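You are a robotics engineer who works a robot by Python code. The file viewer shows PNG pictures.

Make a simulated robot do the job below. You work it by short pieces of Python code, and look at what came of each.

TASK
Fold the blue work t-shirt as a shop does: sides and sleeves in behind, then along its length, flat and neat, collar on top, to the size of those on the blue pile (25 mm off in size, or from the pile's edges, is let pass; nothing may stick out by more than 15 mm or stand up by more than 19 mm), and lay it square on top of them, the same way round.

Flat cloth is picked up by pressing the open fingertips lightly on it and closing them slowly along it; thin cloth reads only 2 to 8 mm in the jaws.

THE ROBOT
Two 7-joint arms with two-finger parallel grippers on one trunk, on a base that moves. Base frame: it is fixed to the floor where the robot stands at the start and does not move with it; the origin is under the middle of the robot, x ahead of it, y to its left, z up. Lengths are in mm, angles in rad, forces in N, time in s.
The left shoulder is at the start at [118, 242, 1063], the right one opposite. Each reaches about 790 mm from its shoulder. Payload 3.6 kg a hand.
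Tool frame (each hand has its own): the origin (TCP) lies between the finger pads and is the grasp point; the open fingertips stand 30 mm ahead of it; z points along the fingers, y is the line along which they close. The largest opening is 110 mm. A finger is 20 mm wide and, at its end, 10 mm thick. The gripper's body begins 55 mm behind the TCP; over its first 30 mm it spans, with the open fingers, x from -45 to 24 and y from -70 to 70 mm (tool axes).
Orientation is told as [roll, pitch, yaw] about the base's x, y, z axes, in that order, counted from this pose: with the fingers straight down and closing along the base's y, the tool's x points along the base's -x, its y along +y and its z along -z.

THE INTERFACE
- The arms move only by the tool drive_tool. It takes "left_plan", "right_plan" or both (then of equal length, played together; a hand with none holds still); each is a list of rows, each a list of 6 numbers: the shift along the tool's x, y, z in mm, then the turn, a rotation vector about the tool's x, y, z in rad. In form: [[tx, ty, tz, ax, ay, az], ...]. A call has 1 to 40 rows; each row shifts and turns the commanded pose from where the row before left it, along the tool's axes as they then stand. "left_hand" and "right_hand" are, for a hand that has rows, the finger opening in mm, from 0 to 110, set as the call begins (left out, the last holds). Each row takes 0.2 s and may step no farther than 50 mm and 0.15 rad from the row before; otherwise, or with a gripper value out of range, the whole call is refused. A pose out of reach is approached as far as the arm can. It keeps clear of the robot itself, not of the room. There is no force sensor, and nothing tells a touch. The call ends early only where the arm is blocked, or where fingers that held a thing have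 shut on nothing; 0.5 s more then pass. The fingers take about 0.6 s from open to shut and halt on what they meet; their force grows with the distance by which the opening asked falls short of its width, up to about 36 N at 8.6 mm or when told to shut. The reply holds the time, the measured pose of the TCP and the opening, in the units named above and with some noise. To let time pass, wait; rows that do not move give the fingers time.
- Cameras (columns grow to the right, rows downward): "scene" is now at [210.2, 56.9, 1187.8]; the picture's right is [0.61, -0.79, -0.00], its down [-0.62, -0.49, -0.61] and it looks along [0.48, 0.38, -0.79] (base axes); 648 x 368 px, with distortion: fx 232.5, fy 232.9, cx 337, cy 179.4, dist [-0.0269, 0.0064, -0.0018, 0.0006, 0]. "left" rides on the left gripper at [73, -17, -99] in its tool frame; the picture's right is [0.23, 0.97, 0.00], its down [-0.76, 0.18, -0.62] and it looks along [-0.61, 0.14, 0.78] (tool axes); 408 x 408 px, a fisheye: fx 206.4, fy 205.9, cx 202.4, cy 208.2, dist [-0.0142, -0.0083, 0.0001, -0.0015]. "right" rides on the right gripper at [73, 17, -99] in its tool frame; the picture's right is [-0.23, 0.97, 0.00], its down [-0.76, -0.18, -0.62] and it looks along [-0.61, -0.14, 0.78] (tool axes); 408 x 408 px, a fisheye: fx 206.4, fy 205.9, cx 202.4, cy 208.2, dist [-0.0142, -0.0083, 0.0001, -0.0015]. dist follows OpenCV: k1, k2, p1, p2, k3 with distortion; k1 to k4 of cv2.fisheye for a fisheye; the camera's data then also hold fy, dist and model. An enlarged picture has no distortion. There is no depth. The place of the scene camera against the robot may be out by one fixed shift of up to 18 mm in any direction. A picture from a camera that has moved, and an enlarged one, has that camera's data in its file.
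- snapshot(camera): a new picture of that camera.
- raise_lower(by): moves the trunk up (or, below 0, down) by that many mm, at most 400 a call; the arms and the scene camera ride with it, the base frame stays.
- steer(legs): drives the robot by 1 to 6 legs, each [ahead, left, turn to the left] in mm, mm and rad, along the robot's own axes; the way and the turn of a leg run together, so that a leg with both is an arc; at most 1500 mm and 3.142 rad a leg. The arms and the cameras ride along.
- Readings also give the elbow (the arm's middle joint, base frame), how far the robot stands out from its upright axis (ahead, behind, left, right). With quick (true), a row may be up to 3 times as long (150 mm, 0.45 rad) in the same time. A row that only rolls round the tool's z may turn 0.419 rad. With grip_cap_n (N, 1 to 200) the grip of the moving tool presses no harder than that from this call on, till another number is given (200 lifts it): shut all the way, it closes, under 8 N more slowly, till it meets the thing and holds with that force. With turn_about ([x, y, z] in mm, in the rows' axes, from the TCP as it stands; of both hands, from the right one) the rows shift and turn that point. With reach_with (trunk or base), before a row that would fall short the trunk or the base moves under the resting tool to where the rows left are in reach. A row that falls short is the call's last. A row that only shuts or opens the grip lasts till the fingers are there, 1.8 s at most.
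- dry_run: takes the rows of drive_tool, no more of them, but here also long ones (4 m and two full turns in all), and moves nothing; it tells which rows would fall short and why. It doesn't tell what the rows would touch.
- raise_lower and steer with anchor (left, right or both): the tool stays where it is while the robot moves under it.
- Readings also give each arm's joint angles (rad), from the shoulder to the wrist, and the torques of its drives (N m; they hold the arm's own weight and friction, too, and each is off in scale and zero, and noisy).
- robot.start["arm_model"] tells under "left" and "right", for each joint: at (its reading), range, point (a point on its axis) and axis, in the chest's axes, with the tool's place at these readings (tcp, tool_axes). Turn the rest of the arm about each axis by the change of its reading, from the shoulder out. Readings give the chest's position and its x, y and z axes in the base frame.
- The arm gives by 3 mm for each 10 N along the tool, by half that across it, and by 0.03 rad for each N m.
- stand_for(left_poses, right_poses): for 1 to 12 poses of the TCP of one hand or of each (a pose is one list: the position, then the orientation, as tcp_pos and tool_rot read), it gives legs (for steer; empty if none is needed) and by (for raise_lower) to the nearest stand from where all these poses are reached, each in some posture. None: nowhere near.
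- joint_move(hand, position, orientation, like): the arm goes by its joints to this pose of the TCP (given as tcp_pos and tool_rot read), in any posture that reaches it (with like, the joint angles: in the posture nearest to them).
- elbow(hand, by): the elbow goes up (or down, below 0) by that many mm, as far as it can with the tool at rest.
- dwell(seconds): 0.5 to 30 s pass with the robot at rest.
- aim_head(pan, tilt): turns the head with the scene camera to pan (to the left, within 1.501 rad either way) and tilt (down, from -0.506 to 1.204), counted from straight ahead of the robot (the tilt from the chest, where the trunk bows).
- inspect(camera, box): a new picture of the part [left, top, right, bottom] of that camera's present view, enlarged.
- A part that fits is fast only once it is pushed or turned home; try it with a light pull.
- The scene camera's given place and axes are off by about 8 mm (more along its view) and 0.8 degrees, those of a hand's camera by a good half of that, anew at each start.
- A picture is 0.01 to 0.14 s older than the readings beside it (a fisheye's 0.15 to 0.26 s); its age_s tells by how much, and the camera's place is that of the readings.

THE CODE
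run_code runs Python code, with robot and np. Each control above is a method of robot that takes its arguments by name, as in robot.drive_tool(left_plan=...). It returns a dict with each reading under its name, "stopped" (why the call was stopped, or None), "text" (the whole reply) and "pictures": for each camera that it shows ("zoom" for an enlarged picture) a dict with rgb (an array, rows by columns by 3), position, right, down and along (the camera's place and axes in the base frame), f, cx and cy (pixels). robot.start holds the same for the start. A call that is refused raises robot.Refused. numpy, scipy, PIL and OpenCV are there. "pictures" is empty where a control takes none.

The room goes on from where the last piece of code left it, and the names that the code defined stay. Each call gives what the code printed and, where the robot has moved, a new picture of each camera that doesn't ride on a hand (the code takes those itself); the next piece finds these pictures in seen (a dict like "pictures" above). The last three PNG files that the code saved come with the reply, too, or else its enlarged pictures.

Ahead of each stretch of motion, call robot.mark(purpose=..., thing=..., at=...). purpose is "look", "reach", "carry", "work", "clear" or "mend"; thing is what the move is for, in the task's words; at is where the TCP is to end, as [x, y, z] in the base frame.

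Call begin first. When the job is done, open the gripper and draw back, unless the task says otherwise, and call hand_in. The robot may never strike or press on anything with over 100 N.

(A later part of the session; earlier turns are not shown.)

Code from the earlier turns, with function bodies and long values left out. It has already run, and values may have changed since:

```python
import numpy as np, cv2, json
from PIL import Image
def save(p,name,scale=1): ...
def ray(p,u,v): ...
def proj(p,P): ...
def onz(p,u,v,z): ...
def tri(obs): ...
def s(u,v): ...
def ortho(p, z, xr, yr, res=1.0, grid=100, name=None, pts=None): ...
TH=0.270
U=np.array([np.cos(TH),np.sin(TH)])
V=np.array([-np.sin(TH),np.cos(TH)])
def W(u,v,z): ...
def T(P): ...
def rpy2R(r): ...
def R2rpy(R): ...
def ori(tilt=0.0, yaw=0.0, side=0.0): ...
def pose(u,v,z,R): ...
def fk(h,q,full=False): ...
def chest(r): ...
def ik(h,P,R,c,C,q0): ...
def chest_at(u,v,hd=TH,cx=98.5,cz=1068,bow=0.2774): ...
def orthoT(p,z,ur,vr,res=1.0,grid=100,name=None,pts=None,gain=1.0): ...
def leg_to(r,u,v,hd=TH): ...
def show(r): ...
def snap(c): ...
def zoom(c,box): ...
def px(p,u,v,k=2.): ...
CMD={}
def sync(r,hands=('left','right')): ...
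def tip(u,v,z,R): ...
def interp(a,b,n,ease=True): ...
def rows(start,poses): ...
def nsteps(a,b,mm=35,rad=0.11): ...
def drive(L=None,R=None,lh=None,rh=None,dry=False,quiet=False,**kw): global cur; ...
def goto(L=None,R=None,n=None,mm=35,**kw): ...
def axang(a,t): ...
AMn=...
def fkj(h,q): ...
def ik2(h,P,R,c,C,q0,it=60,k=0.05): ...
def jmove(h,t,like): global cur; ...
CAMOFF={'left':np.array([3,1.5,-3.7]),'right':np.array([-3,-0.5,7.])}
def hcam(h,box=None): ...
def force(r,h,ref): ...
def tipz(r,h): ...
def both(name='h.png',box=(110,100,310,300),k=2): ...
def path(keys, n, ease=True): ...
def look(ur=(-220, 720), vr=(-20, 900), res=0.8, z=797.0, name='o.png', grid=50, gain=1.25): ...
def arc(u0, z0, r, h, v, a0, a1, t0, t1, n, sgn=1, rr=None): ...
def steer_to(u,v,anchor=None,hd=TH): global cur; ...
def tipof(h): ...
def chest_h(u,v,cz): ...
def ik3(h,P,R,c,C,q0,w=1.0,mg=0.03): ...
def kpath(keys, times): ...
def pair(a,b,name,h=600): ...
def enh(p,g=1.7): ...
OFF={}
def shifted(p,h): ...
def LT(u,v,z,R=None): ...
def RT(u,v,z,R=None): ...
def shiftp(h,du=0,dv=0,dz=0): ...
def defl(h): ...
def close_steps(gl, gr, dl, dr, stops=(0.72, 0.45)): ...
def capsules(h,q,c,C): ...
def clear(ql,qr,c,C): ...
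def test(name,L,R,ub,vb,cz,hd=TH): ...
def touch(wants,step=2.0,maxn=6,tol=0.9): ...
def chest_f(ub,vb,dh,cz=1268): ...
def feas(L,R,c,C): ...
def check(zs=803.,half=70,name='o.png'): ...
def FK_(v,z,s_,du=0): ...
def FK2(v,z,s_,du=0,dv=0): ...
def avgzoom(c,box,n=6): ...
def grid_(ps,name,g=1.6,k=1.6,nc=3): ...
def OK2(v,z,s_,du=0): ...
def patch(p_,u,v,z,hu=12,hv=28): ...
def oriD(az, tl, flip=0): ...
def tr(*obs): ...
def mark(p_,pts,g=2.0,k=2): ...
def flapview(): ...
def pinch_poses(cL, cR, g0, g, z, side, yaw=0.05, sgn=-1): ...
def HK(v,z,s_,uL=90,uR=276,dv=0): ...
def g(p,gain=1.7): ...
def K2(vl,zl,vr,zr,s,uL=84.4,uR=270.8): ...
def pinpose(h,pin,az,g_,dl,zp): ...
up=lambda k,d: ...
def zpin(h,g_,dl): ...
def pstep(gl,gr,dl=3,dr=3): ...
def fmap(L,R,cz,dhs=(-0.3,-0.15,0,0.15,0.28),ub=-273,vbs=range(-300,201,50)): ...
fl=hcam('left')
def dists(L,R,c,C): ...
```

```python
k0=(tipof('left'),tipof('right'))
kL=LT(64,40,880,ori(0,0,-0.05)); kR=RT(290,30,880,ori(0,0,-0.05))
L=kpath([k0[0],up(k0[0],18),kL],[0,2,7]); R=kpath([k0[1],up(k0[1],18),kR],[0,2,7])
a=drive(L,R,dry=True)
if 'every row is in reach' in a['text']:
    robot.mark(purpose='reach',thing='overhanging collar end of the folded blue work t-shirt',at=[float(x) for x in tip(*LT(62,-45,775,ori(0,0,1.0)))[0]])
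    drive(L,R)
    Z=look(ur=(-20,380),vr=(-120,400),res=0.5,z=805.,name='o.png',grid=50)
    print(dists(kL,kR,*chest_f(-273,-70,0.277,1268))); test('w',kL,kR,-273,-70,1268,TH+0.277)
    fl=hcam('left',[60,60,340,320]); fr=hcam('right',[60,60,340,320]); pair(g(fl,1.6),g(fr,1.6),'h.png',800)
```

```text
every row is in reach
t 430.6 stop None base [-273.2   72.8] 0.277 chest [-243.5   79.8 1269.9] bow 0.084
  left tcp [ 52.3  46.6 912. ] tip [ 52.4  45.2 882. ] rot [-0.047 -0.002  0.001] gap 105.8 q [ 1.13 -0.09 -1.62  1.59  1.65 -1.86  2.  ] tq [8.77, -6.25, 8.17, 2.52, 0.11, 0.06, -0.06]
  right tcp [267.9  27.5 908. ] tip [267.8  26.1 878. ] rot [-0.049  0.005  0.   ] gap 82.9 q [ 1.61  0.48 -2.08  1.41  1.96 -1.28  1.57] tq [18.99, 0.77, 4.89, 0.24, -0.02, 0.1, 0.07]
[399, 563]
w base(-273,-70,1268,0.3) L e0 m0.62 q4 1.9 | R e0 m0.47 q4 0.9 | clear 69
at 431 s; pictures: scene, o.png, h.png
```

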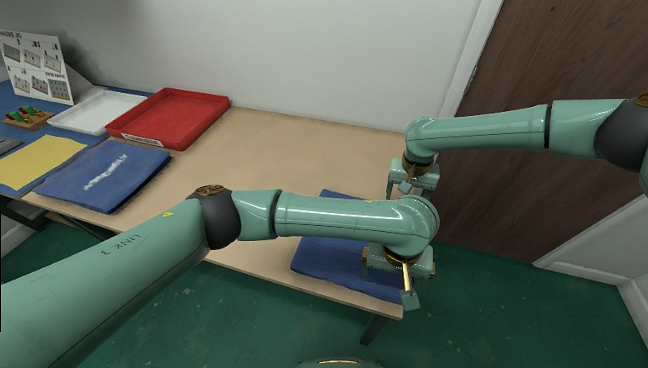

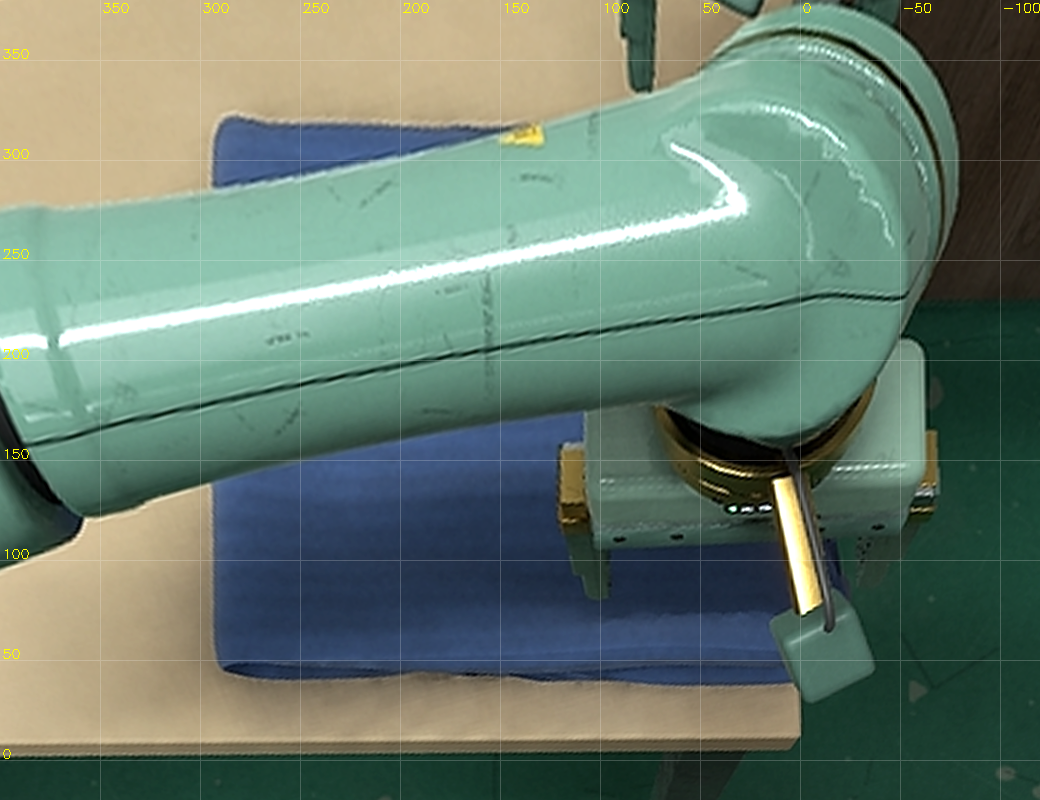

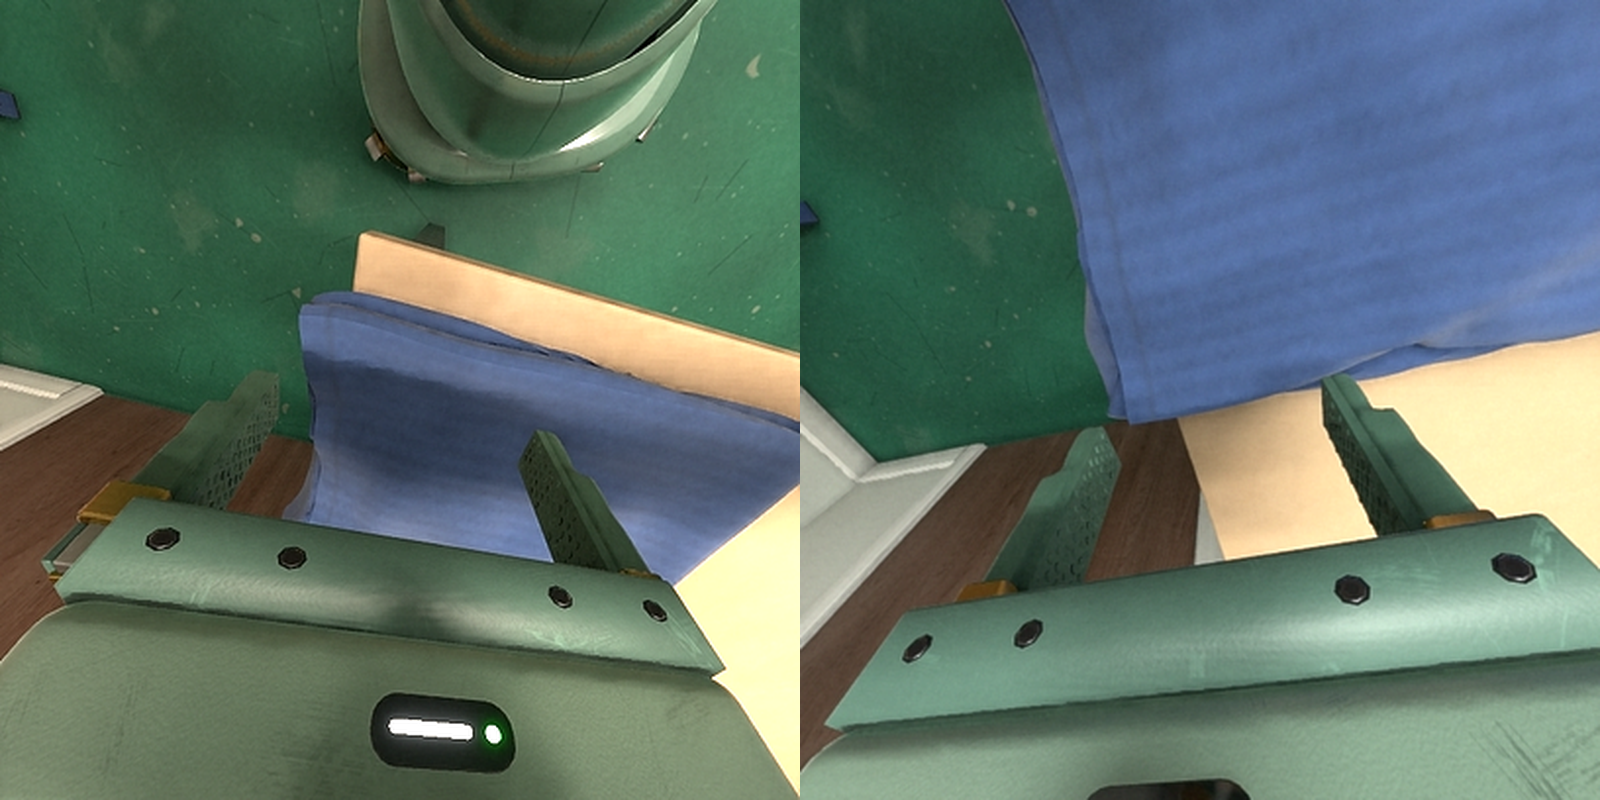

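```python
pl0=hcam('left',[100,100,300,300]); pr0=hcam('right',[100,60,300,260])
steer_to(-273,-70,anchor='both',hd=TH+0.277)
steer_to(-273,-240,hd=TH+0.277)
pl1=hcam('left'); pr1=hcam('right'); pair(g(pl1,1.6),g(pr1,1.6),'h.png',816)
pl1=avgzoom('left',[200,90,400,290],3); pr1=avgzoom('right',[200,60,400,260],3); pair(g(pl1,1.6),g(pr1,1.6),'f.png',816)
```

```text
t 434.1 stop None base [-274.8  -68.7] 0.282 chest [-243.3  -63.7 1269.7] bow 0.084
  left tcp [ 52.2  45.4 912.7] tip [ 52.3  44.  882.7] rot [-0.049 -0.004  0.001] gap 105.8 q [ 1.14  0.34 -1.57  1.89  1.65 -1.83  1.84] tq [9.11, -2.33, 7.98, 2.48, 0.01, 0.05, -0.03]
  right tcp [266.9  26.9 908.1] tip [266.9  25.3 878.1] rot [-0.051  0.002  0.002] gap 82.9 q [ 1.52  0.04 -2.01  0.93  2.12 -1.4   1.56] tq [20.92, 0.46, 4.09, -0.61, -0.16, 0.07, 0.08]
t 435.7 stop None base [-273.3 -247.9] 0.281 chest [-240.3 -242.  1269.8] bow 0.084
  left tcp [  55.4 -133.   912.8] tip [  55.5 -134.4  882.8] rot [-0.045 -0.002 -0.003] gap 105.8 q [ 1.14  0.34 -1.57  1.89  1.65 -1.83  1.85] tq [9.47, -1.59, 8.16, 2.42, 0.08, -0.01, 0.0]
  right tcp [ 270.6 -152.4  908.1] tip [ 270.5 -153.8  878.1] rot [-0.046  0.002 -0.001] gap 82.9 q [ 1.52  0.04 -2.01  0.93  2.11 -1.4   1.56] tq [20.43, -1.33, 4.32, -0.49, -0.05, 0.07, 0.06]
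at 436 s; pictures: scene, h.png, f.png
```

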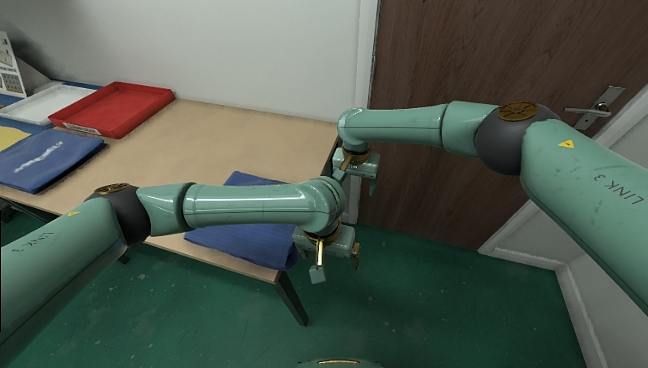

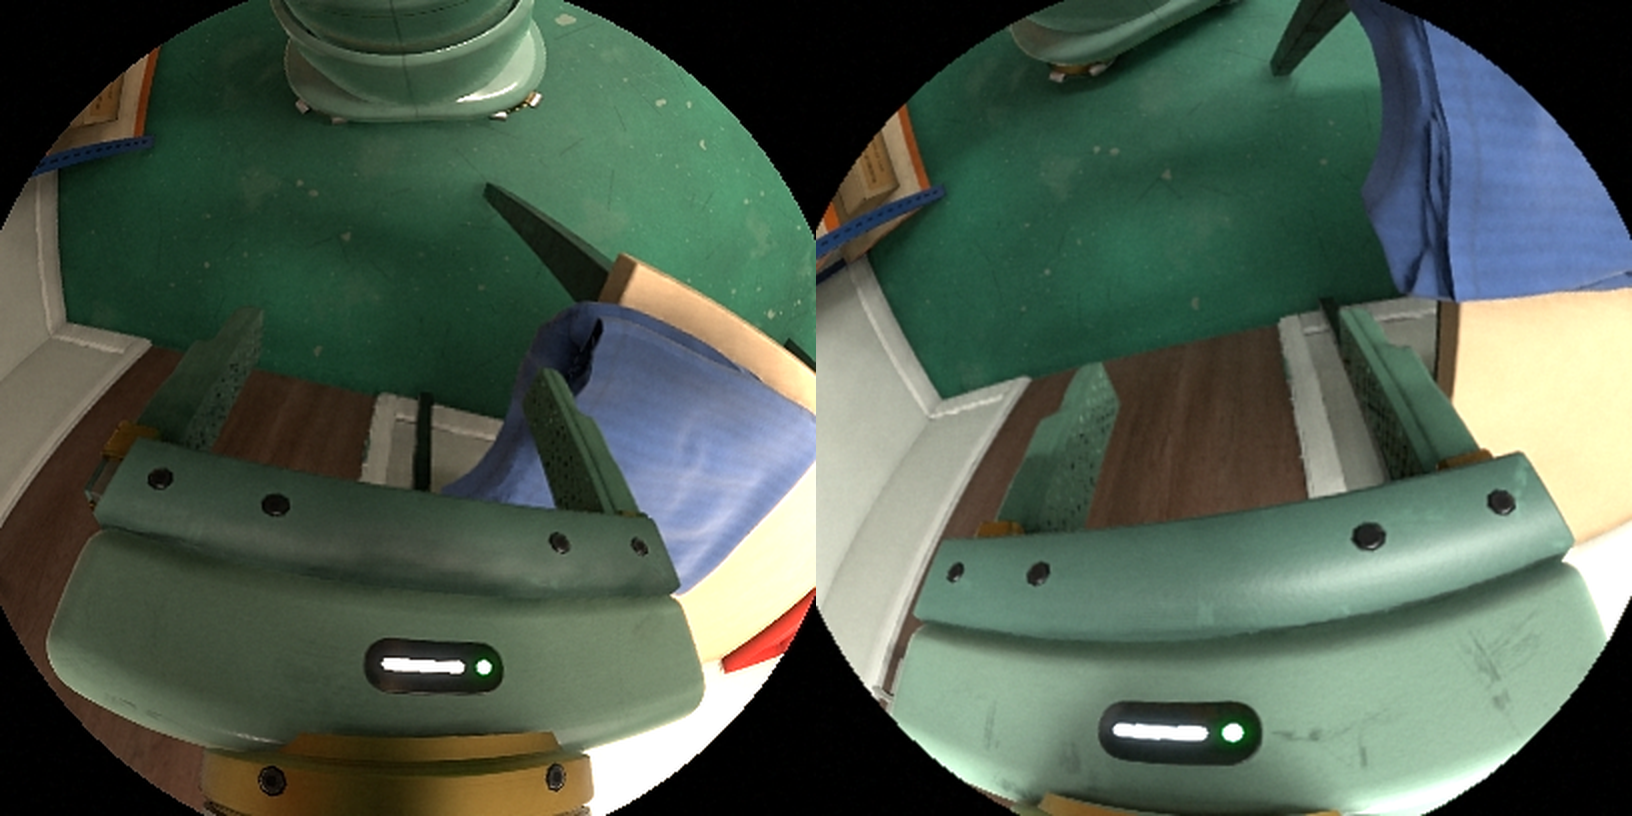

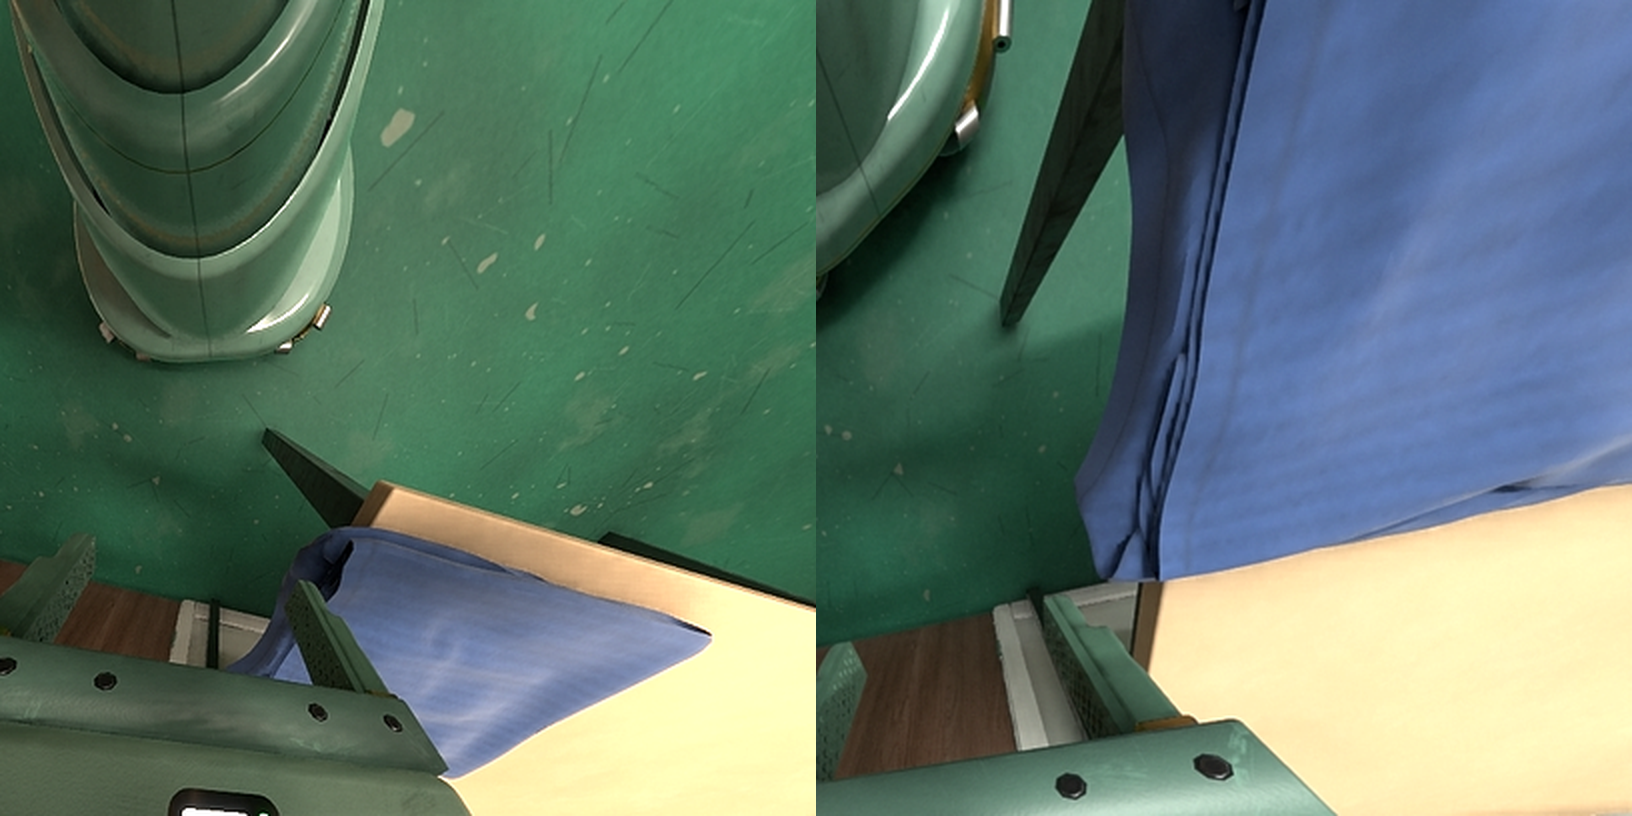

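```python
cur=robot.raise_lower(by=-85); sync(cur); show(cur)
k0=(tipof('left'),tipof('right'))
kL,kR=HK(-85,792,1.0,63,294)
L=kpath([k0[0],kL],[0,10]); R=kpath([k0[1],kR],[0,10])
gL,gR=HK(-4,803,1.0,63,294); lL,lR=HK(-25,775,1.0,63,294)
L2=kpath([kL,lL,gL],[0,3,5]); R2=kpath([kR,lR,gR],[0,3,5])
a=drive(L+L2,R+R2,dry=True)
if 'every row is in reach' in a['text']:
    drive(L,R,lh=70,rh=70)
    pl2=avgzoom('left',[90,80,330,320],3); pr2=avgzoom('right',[90,60,330,300],3); pair(g(pl2,1.8),g(pr2,1.8),'h.png',816)
```

```text
t 437.3 stop None base [-273.3 -247.9] 0.281 chest [-219.2 -232.6 1185. ] bow 0.149
  left tcp [  54.5 -131.1  828.6] tip [  54.5 -132.6  798.6] rot [-0.049  0.001 -0.001] gap 105.8 q [ 1.42  0.32 -1.82  1.97  1.65 -1.59  1.91] tq [8.84, -1.97, 7.96, 1.57, -0.06, 0.16, -0.08]
  right tcp [ 269.8 -150.5  824.3] tip [ 269.8 -152.   794.3] rot [-0.05   0.002  0.   ] gap 82.9 q [ 1.38  0.16 -1.57  1.1   1.8  -1.71  1.77] tq [19.03, -1.75, 4.51, 1.81, -0.17, 0.09, 0.06]
every row is in reach
t 439.9 stop None base [-273.3 -247.9] 0.281 chest [-218.4 -232.8 1185.1] bow 0.15
  left tcp [  51.  -104.6  809.8] tip [ 51.3 -79.3 793.7] rot [ 1.004 -0.005 -0.005] gap 69.8 q [ 1.49 -0.36 -2.33  1.41  2.38 -2.4   2.52] tq [8.64, -2.48, 6.42, -0.02, -0.02, -0.3, -0.08]
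  right tcp [ 272.1 -115.   805.6] tip [272.1 -89.8 789.4] rot [ 1.002e+00 -4.000e-03  1.000e-03] gap 69.9 q [ 0.88  0.39 -1.05  1.24  1.86 -0.81  0.72] tq [15.93, 1.24, 4.22, 5.67, 0.37, 0.49, 0.13]
at 440 s; pictures: scene, h.png
```

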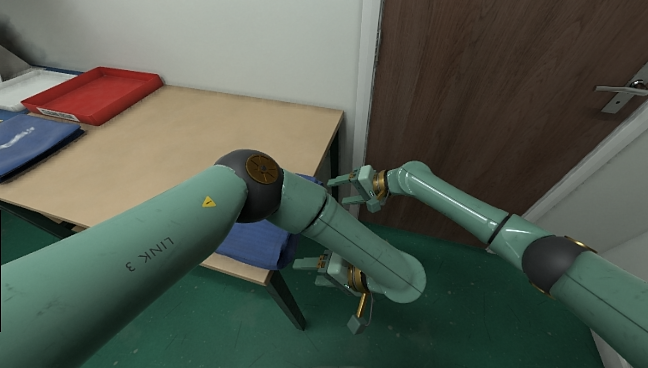

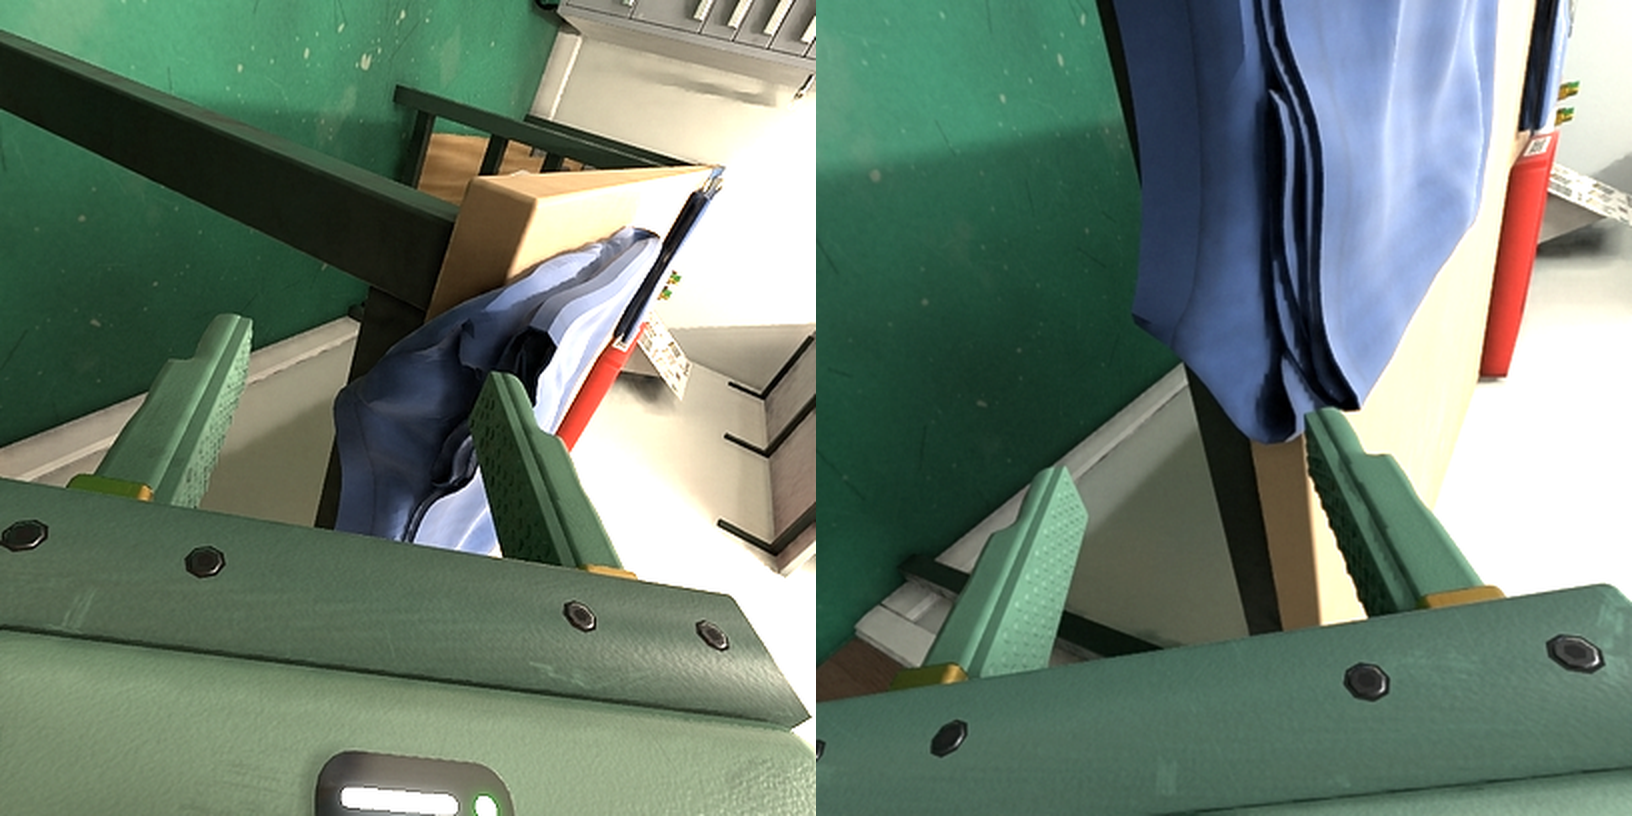

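```python
h_=0.5
def t2(a,pa,b,pb): return tr((a,pa[0]*h_,pa[1]*h_),(b,pb[0]*h_,pb[1]*h_))
print('L table top corner',t2(pl1,(393,486),pl2,(535,197)))
print('L table bottom corner',t2(pl1,(381,483),pl2,(472,181)))
print('L hem corner',t2(pl1,(352,543),pl2,(545,330)))
print('L shoulder',t2(pl1,(325,537),pl2,(470,322)))
print('R collar tip',t2(pr1,(260,485),pr2,(317,318)))
print('R shoulder',t2(pr1,(289,578),pr2,(454,443)))
print('R hem corner',t2(pr1,(344,580),pr2,(542,408)))
print('R flap',t2(pr1,(364,353),pr2,(456,90)))
for p_,pts in((pr2,[(489,440),(509,620)]),(pr1,[(350,583),(334,670)])):
    for x,y in pts:
        d=ray(p_,x*h_,y*h_); 
        print([T(p_['position']+d*(z-p_['position'][2])/d[2]) for z in(794,797)])
for x,y in[(535,197),(508,280)]:
    p_=pl2; d=ray(p_,x*h_,y*h_); print('L',[T(p_['position']+d*(z-p_['position'][2])/d[2]) for z in(799,801.5)])
print(T(pl2['position']),T(pr2['position']))
a=avgzoom('left',[170,140,270,240],5); b=avgzoom('right',[170,120,280,230],5); pair(g(a,2.2),g(b,1.9),'h.png',816)
ps=avgzoom('scene',[250,160,370,300],6); im=Image.fromarray(g(ps,1.6)); im.resize((im.width*2,im.height*2),Image.LANCZOS).save('s.png')
```

```text
L table top corner (array([  1., -16., 806.]), np.float64(0.4))
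L table bottom corner (array([  4., -11., 781.]), np.float64(0.4))
L hem corner (array([ 34., -34., 830.]), np.float64(1.5))
L shoulder (array([ 41., -43., 807.]), np.float64(2.7))
R collar tip (array([238., -71., 769.]), np.float64(4.6))
R shoulder (array([285., -61., 803.]), np.float64(5.5))
R hem corner (array([281., -41., 826.]), np.float64(5.6))
R flap (array([196., -41., 805.]), np.float64(2.1))
[array([306.1, -12.1, 794. ]), array([301.9, -19. , 797. ])]
[array([436.2,  -3.7, 794. ]), array([426.8, -10.9, 797. ])]
[array([305.9, -22. , 794. ]), array([304.3, -23.6, 797. ])]
[array([376.2, -21. , 794. ]), array([373.6, -22.6, 797. ])]
L [array([  5.3,   9.9, 799. ]), array([ 3.800e+00, -3.000e-01,  8.015e+02])]
L [array([ 39.5,  20.4, 799. ]), array([ 36.3,   9.8, 801.5])]
[ -25.6 -199.8  850.6] [ 201.7 -183.6  869.1]
at 440 s; pictures: h.png, s.png
```

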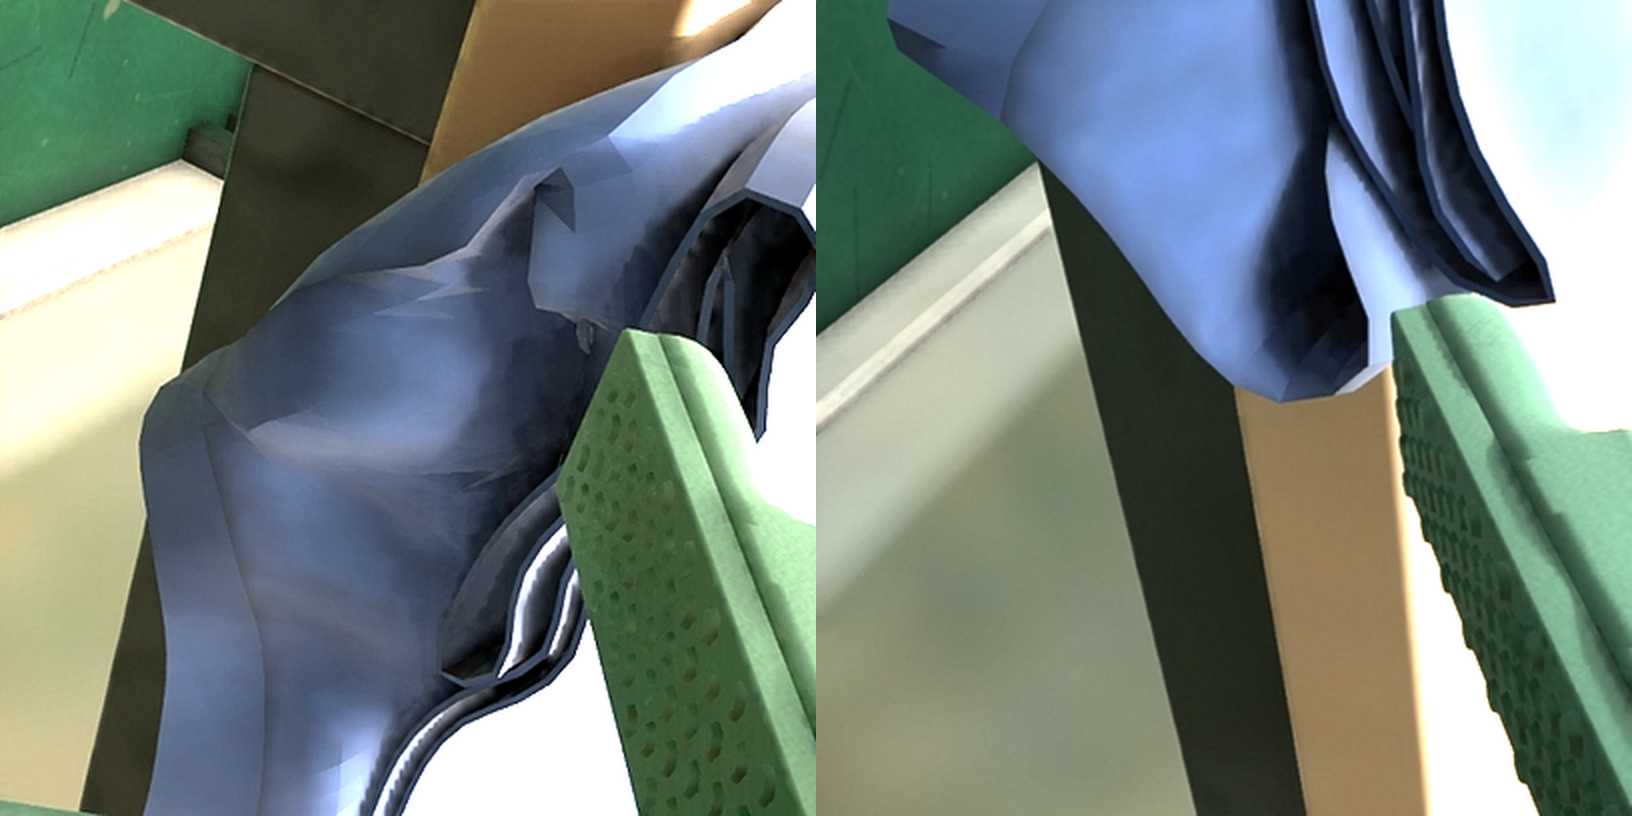

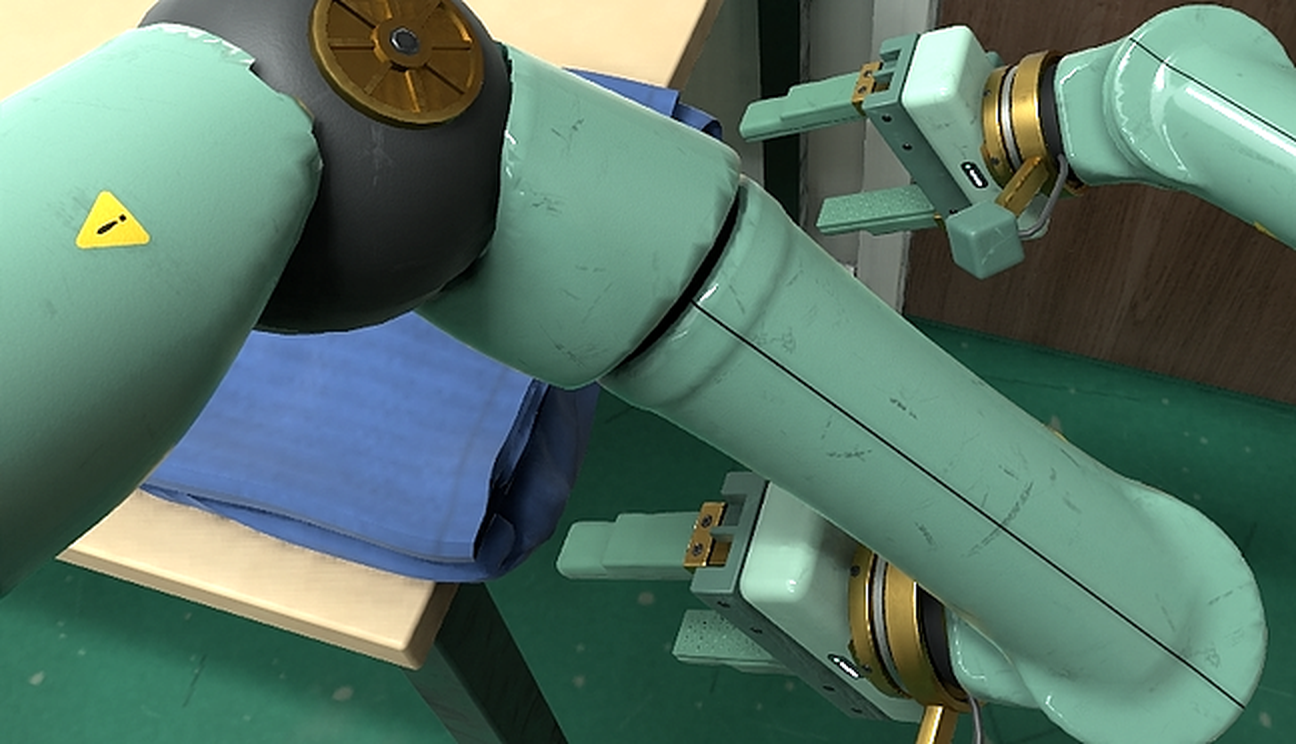

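```python
S=avgzoom('scene',[180,90,380,310],4)
orthoT(S,799.,(-40,720),(-120,300),0.8,grid=50,name='o.png',gain=1.3)
print(CAMOFF, T(S['position']))
orthoT(ps,799.,(-30,150),(-100,120),0.25,grid=20,name='s.png',gain=1.4)
```

```text
{'left': array([ 3. ,  1.5, -3.7]), 'right': array([-3. , -0.5,  7. ])} [-100.4 -199.1 1315. ]
at 440 s; pictures: o.png, s.png
```

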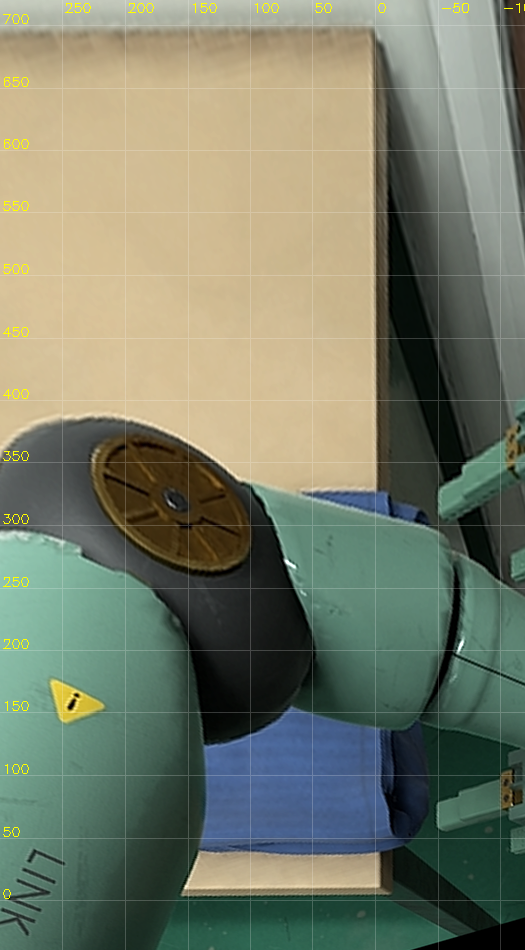

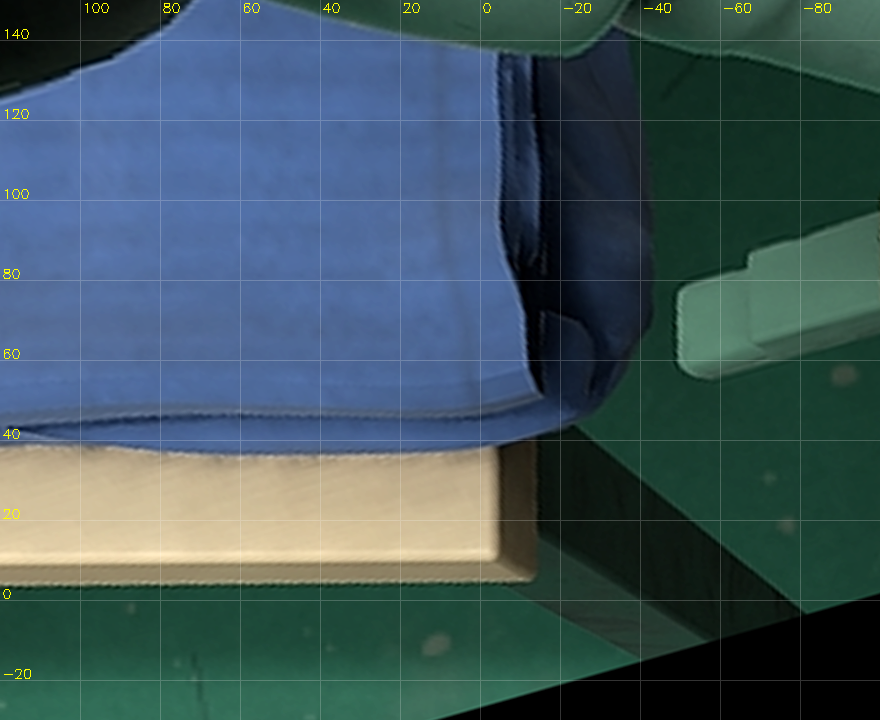

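```python
def tipcorners(h):
    P,R=CMD[h]; g_=cur[h+'_finger_gap']/2; o=OFF[h]; P=P-np.r_[o[0]*U+o[1]*V,o[2]]
    return [P+R@np.array([x,y,30]) for x in(-10,10) for y in(-g_-10,-g_,g_,g_+10)]
def overlay(box,name,k=2,gain=1.5,vt=-4):
    p=avgzoom('scene',box,5); im=Image.fromarray(g(p,gain)); im=np.array(im.resize((im.width*k,im.height*k),Image.LANCZOS))
    pts=[(q,(255,0,0)) for h in('left','right') for q in tipcorners(h)]+[(W(u,vt,799),(255,255,0)) for u in(10,30,330,360,390)]+[(W(u,vt,774),(0,255,255)) for u in(10,30,330,360,390)]
    for q,c in pts:
        x,y=proj(p,q); cv2.circle(im,(int((x+.5)*k),int((y+.5)*k)),3,c,-1)
    Image.fromarray(im).save(name); return p
p1=overlay([305,165,355,205],'o.png'); p2=overlay([258,245,325,295],'s.png')
print([ (proj(p1,W(300,v,799))*2).round(1) for v in(0,-10)],[ (proj(p2,W(40,v,799))*2).round(1) for v in(0,-10)])
```

```text
[array([257.8, 336. ]), array([318. , 349.4])] [array([308.6, 353. ]), array([368.7, 371.3])]
at 440 s; pictures: o.png, s.png
```

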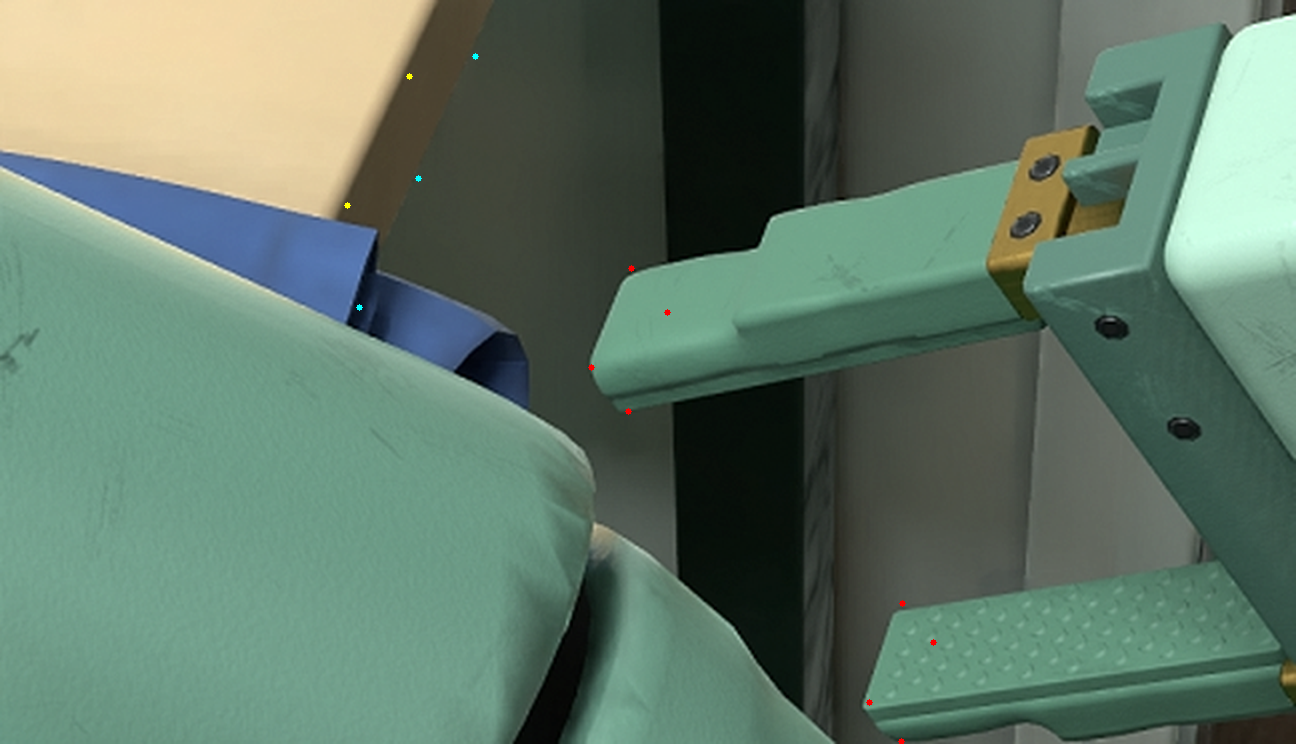

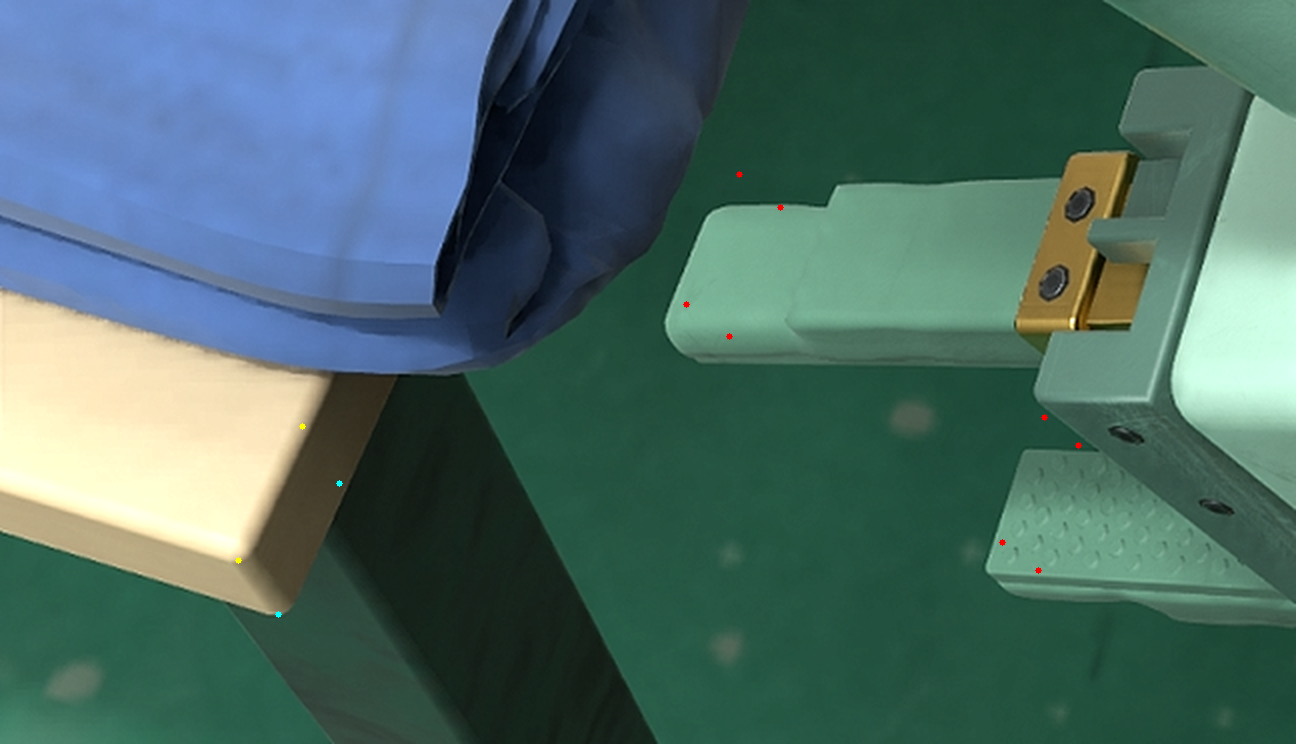

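```python
def edge_from_thick(p,top,bot,th=25.):
    o=T(p['position']); sl=[]
    for x,y in(top,bot):
        d=ray(p,x*.5,y*.5); sl.append(d[2]/(d[:2]@V))
    dv=th/(sl[0]-sl[1]); return round(o[1]+dv,1),round(o[2]+dv*sl[0],1)
print('R',edge_from_thick(b,(1408-816,600),(1268-816,600)),edge_from_thick(b,(1424-816,780),(1298-816,780)))
print('L',edge_from_thick(pl2,(522,235),(455,235)), edge_from_thick(pl2,(511,268),(444,268)))
def lip(h,u,v,z,g_,s=1.0):
    return (LT if h=='left' else RT)(u,v+g_/2*np.cos(s),z+g_/2*np.sin(s),ori(0,0,s))
uL,uR=66,294
def LP(vl,zl,vr,zr,g_,s=1.0): return lip('left',uL,vl,zl,g_,s),lip('right',uR,vr,zr,g_,s)
k0=(tipof('left'),tipof('right'))
ks=[k0,LP(-60,757,-58,755,110),LP(-18,757,-15,755,110)]
L=kpath([k[0] for k in ks],[0,3,7]); R=kpath([k[1] for k in ks],[0,3,7])
e=LP(-8,798,-6,798,110); e2=LP(-8,800,-6,800,14)
drive(L+interp(L[-1],tip(*e[0]),3)+[tip(*e2[0])],R+interp(R[-1],tip(*e[1]),3)+[tip(*e2[1])],dry=True)
print(cur['left_elbow'],T(cur['left_elbow']),T(cur['right_elbow']))
```

```text
R (np.float64(-22.1), np.float64(797.8)) (np.float64(-22.0), np.float64(798.0))
L (np.float64(-0.1), np.float64(802.2)) (np.float64(-7.6), np.float64(804.9))
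every row is in reach
[421.1, -58.8, 1099.3] [  32.5  -44.1 1099.3] [  94.2 -495.2  970.1]
at 440 s; pictures: scene
```

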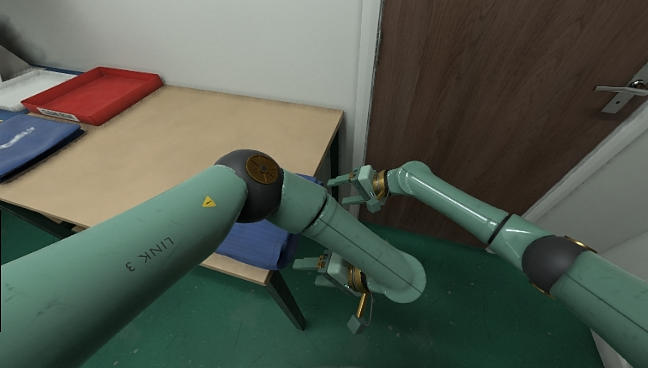

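```python
ks=[k0,LP(-60,757,-58,755,110),LP(-18,757,-17,755,110)]
L=kpath([k[0] for k in ks],[0,3,7]); R=kpath([k[1] for k in ks],[0,3,7])
robot.mark(purpose='reach',thing='overhanging collar end of the folded blue work t-shirt',at=[float(x) for x in tip(*e2[0])[0]])
drive(L,R,lh=110,rh=110)
pl3=avgzoom('left',[70,90,300,320],3); pr3=avgzoom('right',[70,90,300,320],3); pair(g(pl3,2),g(pr3,1.8),'h.png',816)
p1=overlay([285,160,345,205],'o.png'); p2=overlay([250,235,325,295],'s.png')
```

```text
t 441.9 stop None base [-273.3 -247.9] 0.281 chest [-218.  -232.7 1184.6] bow 0.151
  left tcp [ 54.8  -8.7 821.1] tip [ 54.8  16.6 805. ] rot [ 1.004  0.    -0.003] gap 109.8 q [ 1.58 -0.08 -2.34  1.67  2.22 -2.35  2.5 ] tq [9.1, -1.89, 5.89, -0.14, 0.12, -0.44, -0.04]
  right tcp [271.6 -17.1 814.6] tip [271.6   8.2 798.4] rot [ 1.002e+00 -5.000e-03  1.000e-03] gap 109.9 q [ 0.98  0.11 -1.08  0.96  1.79 -0.78  0.74] tq [17.88, -2.72, 3.58, 6.05, 0.39, 0.47, 0.1]
at 442 s; pictures: scene, h.png, o.png, s.png
```

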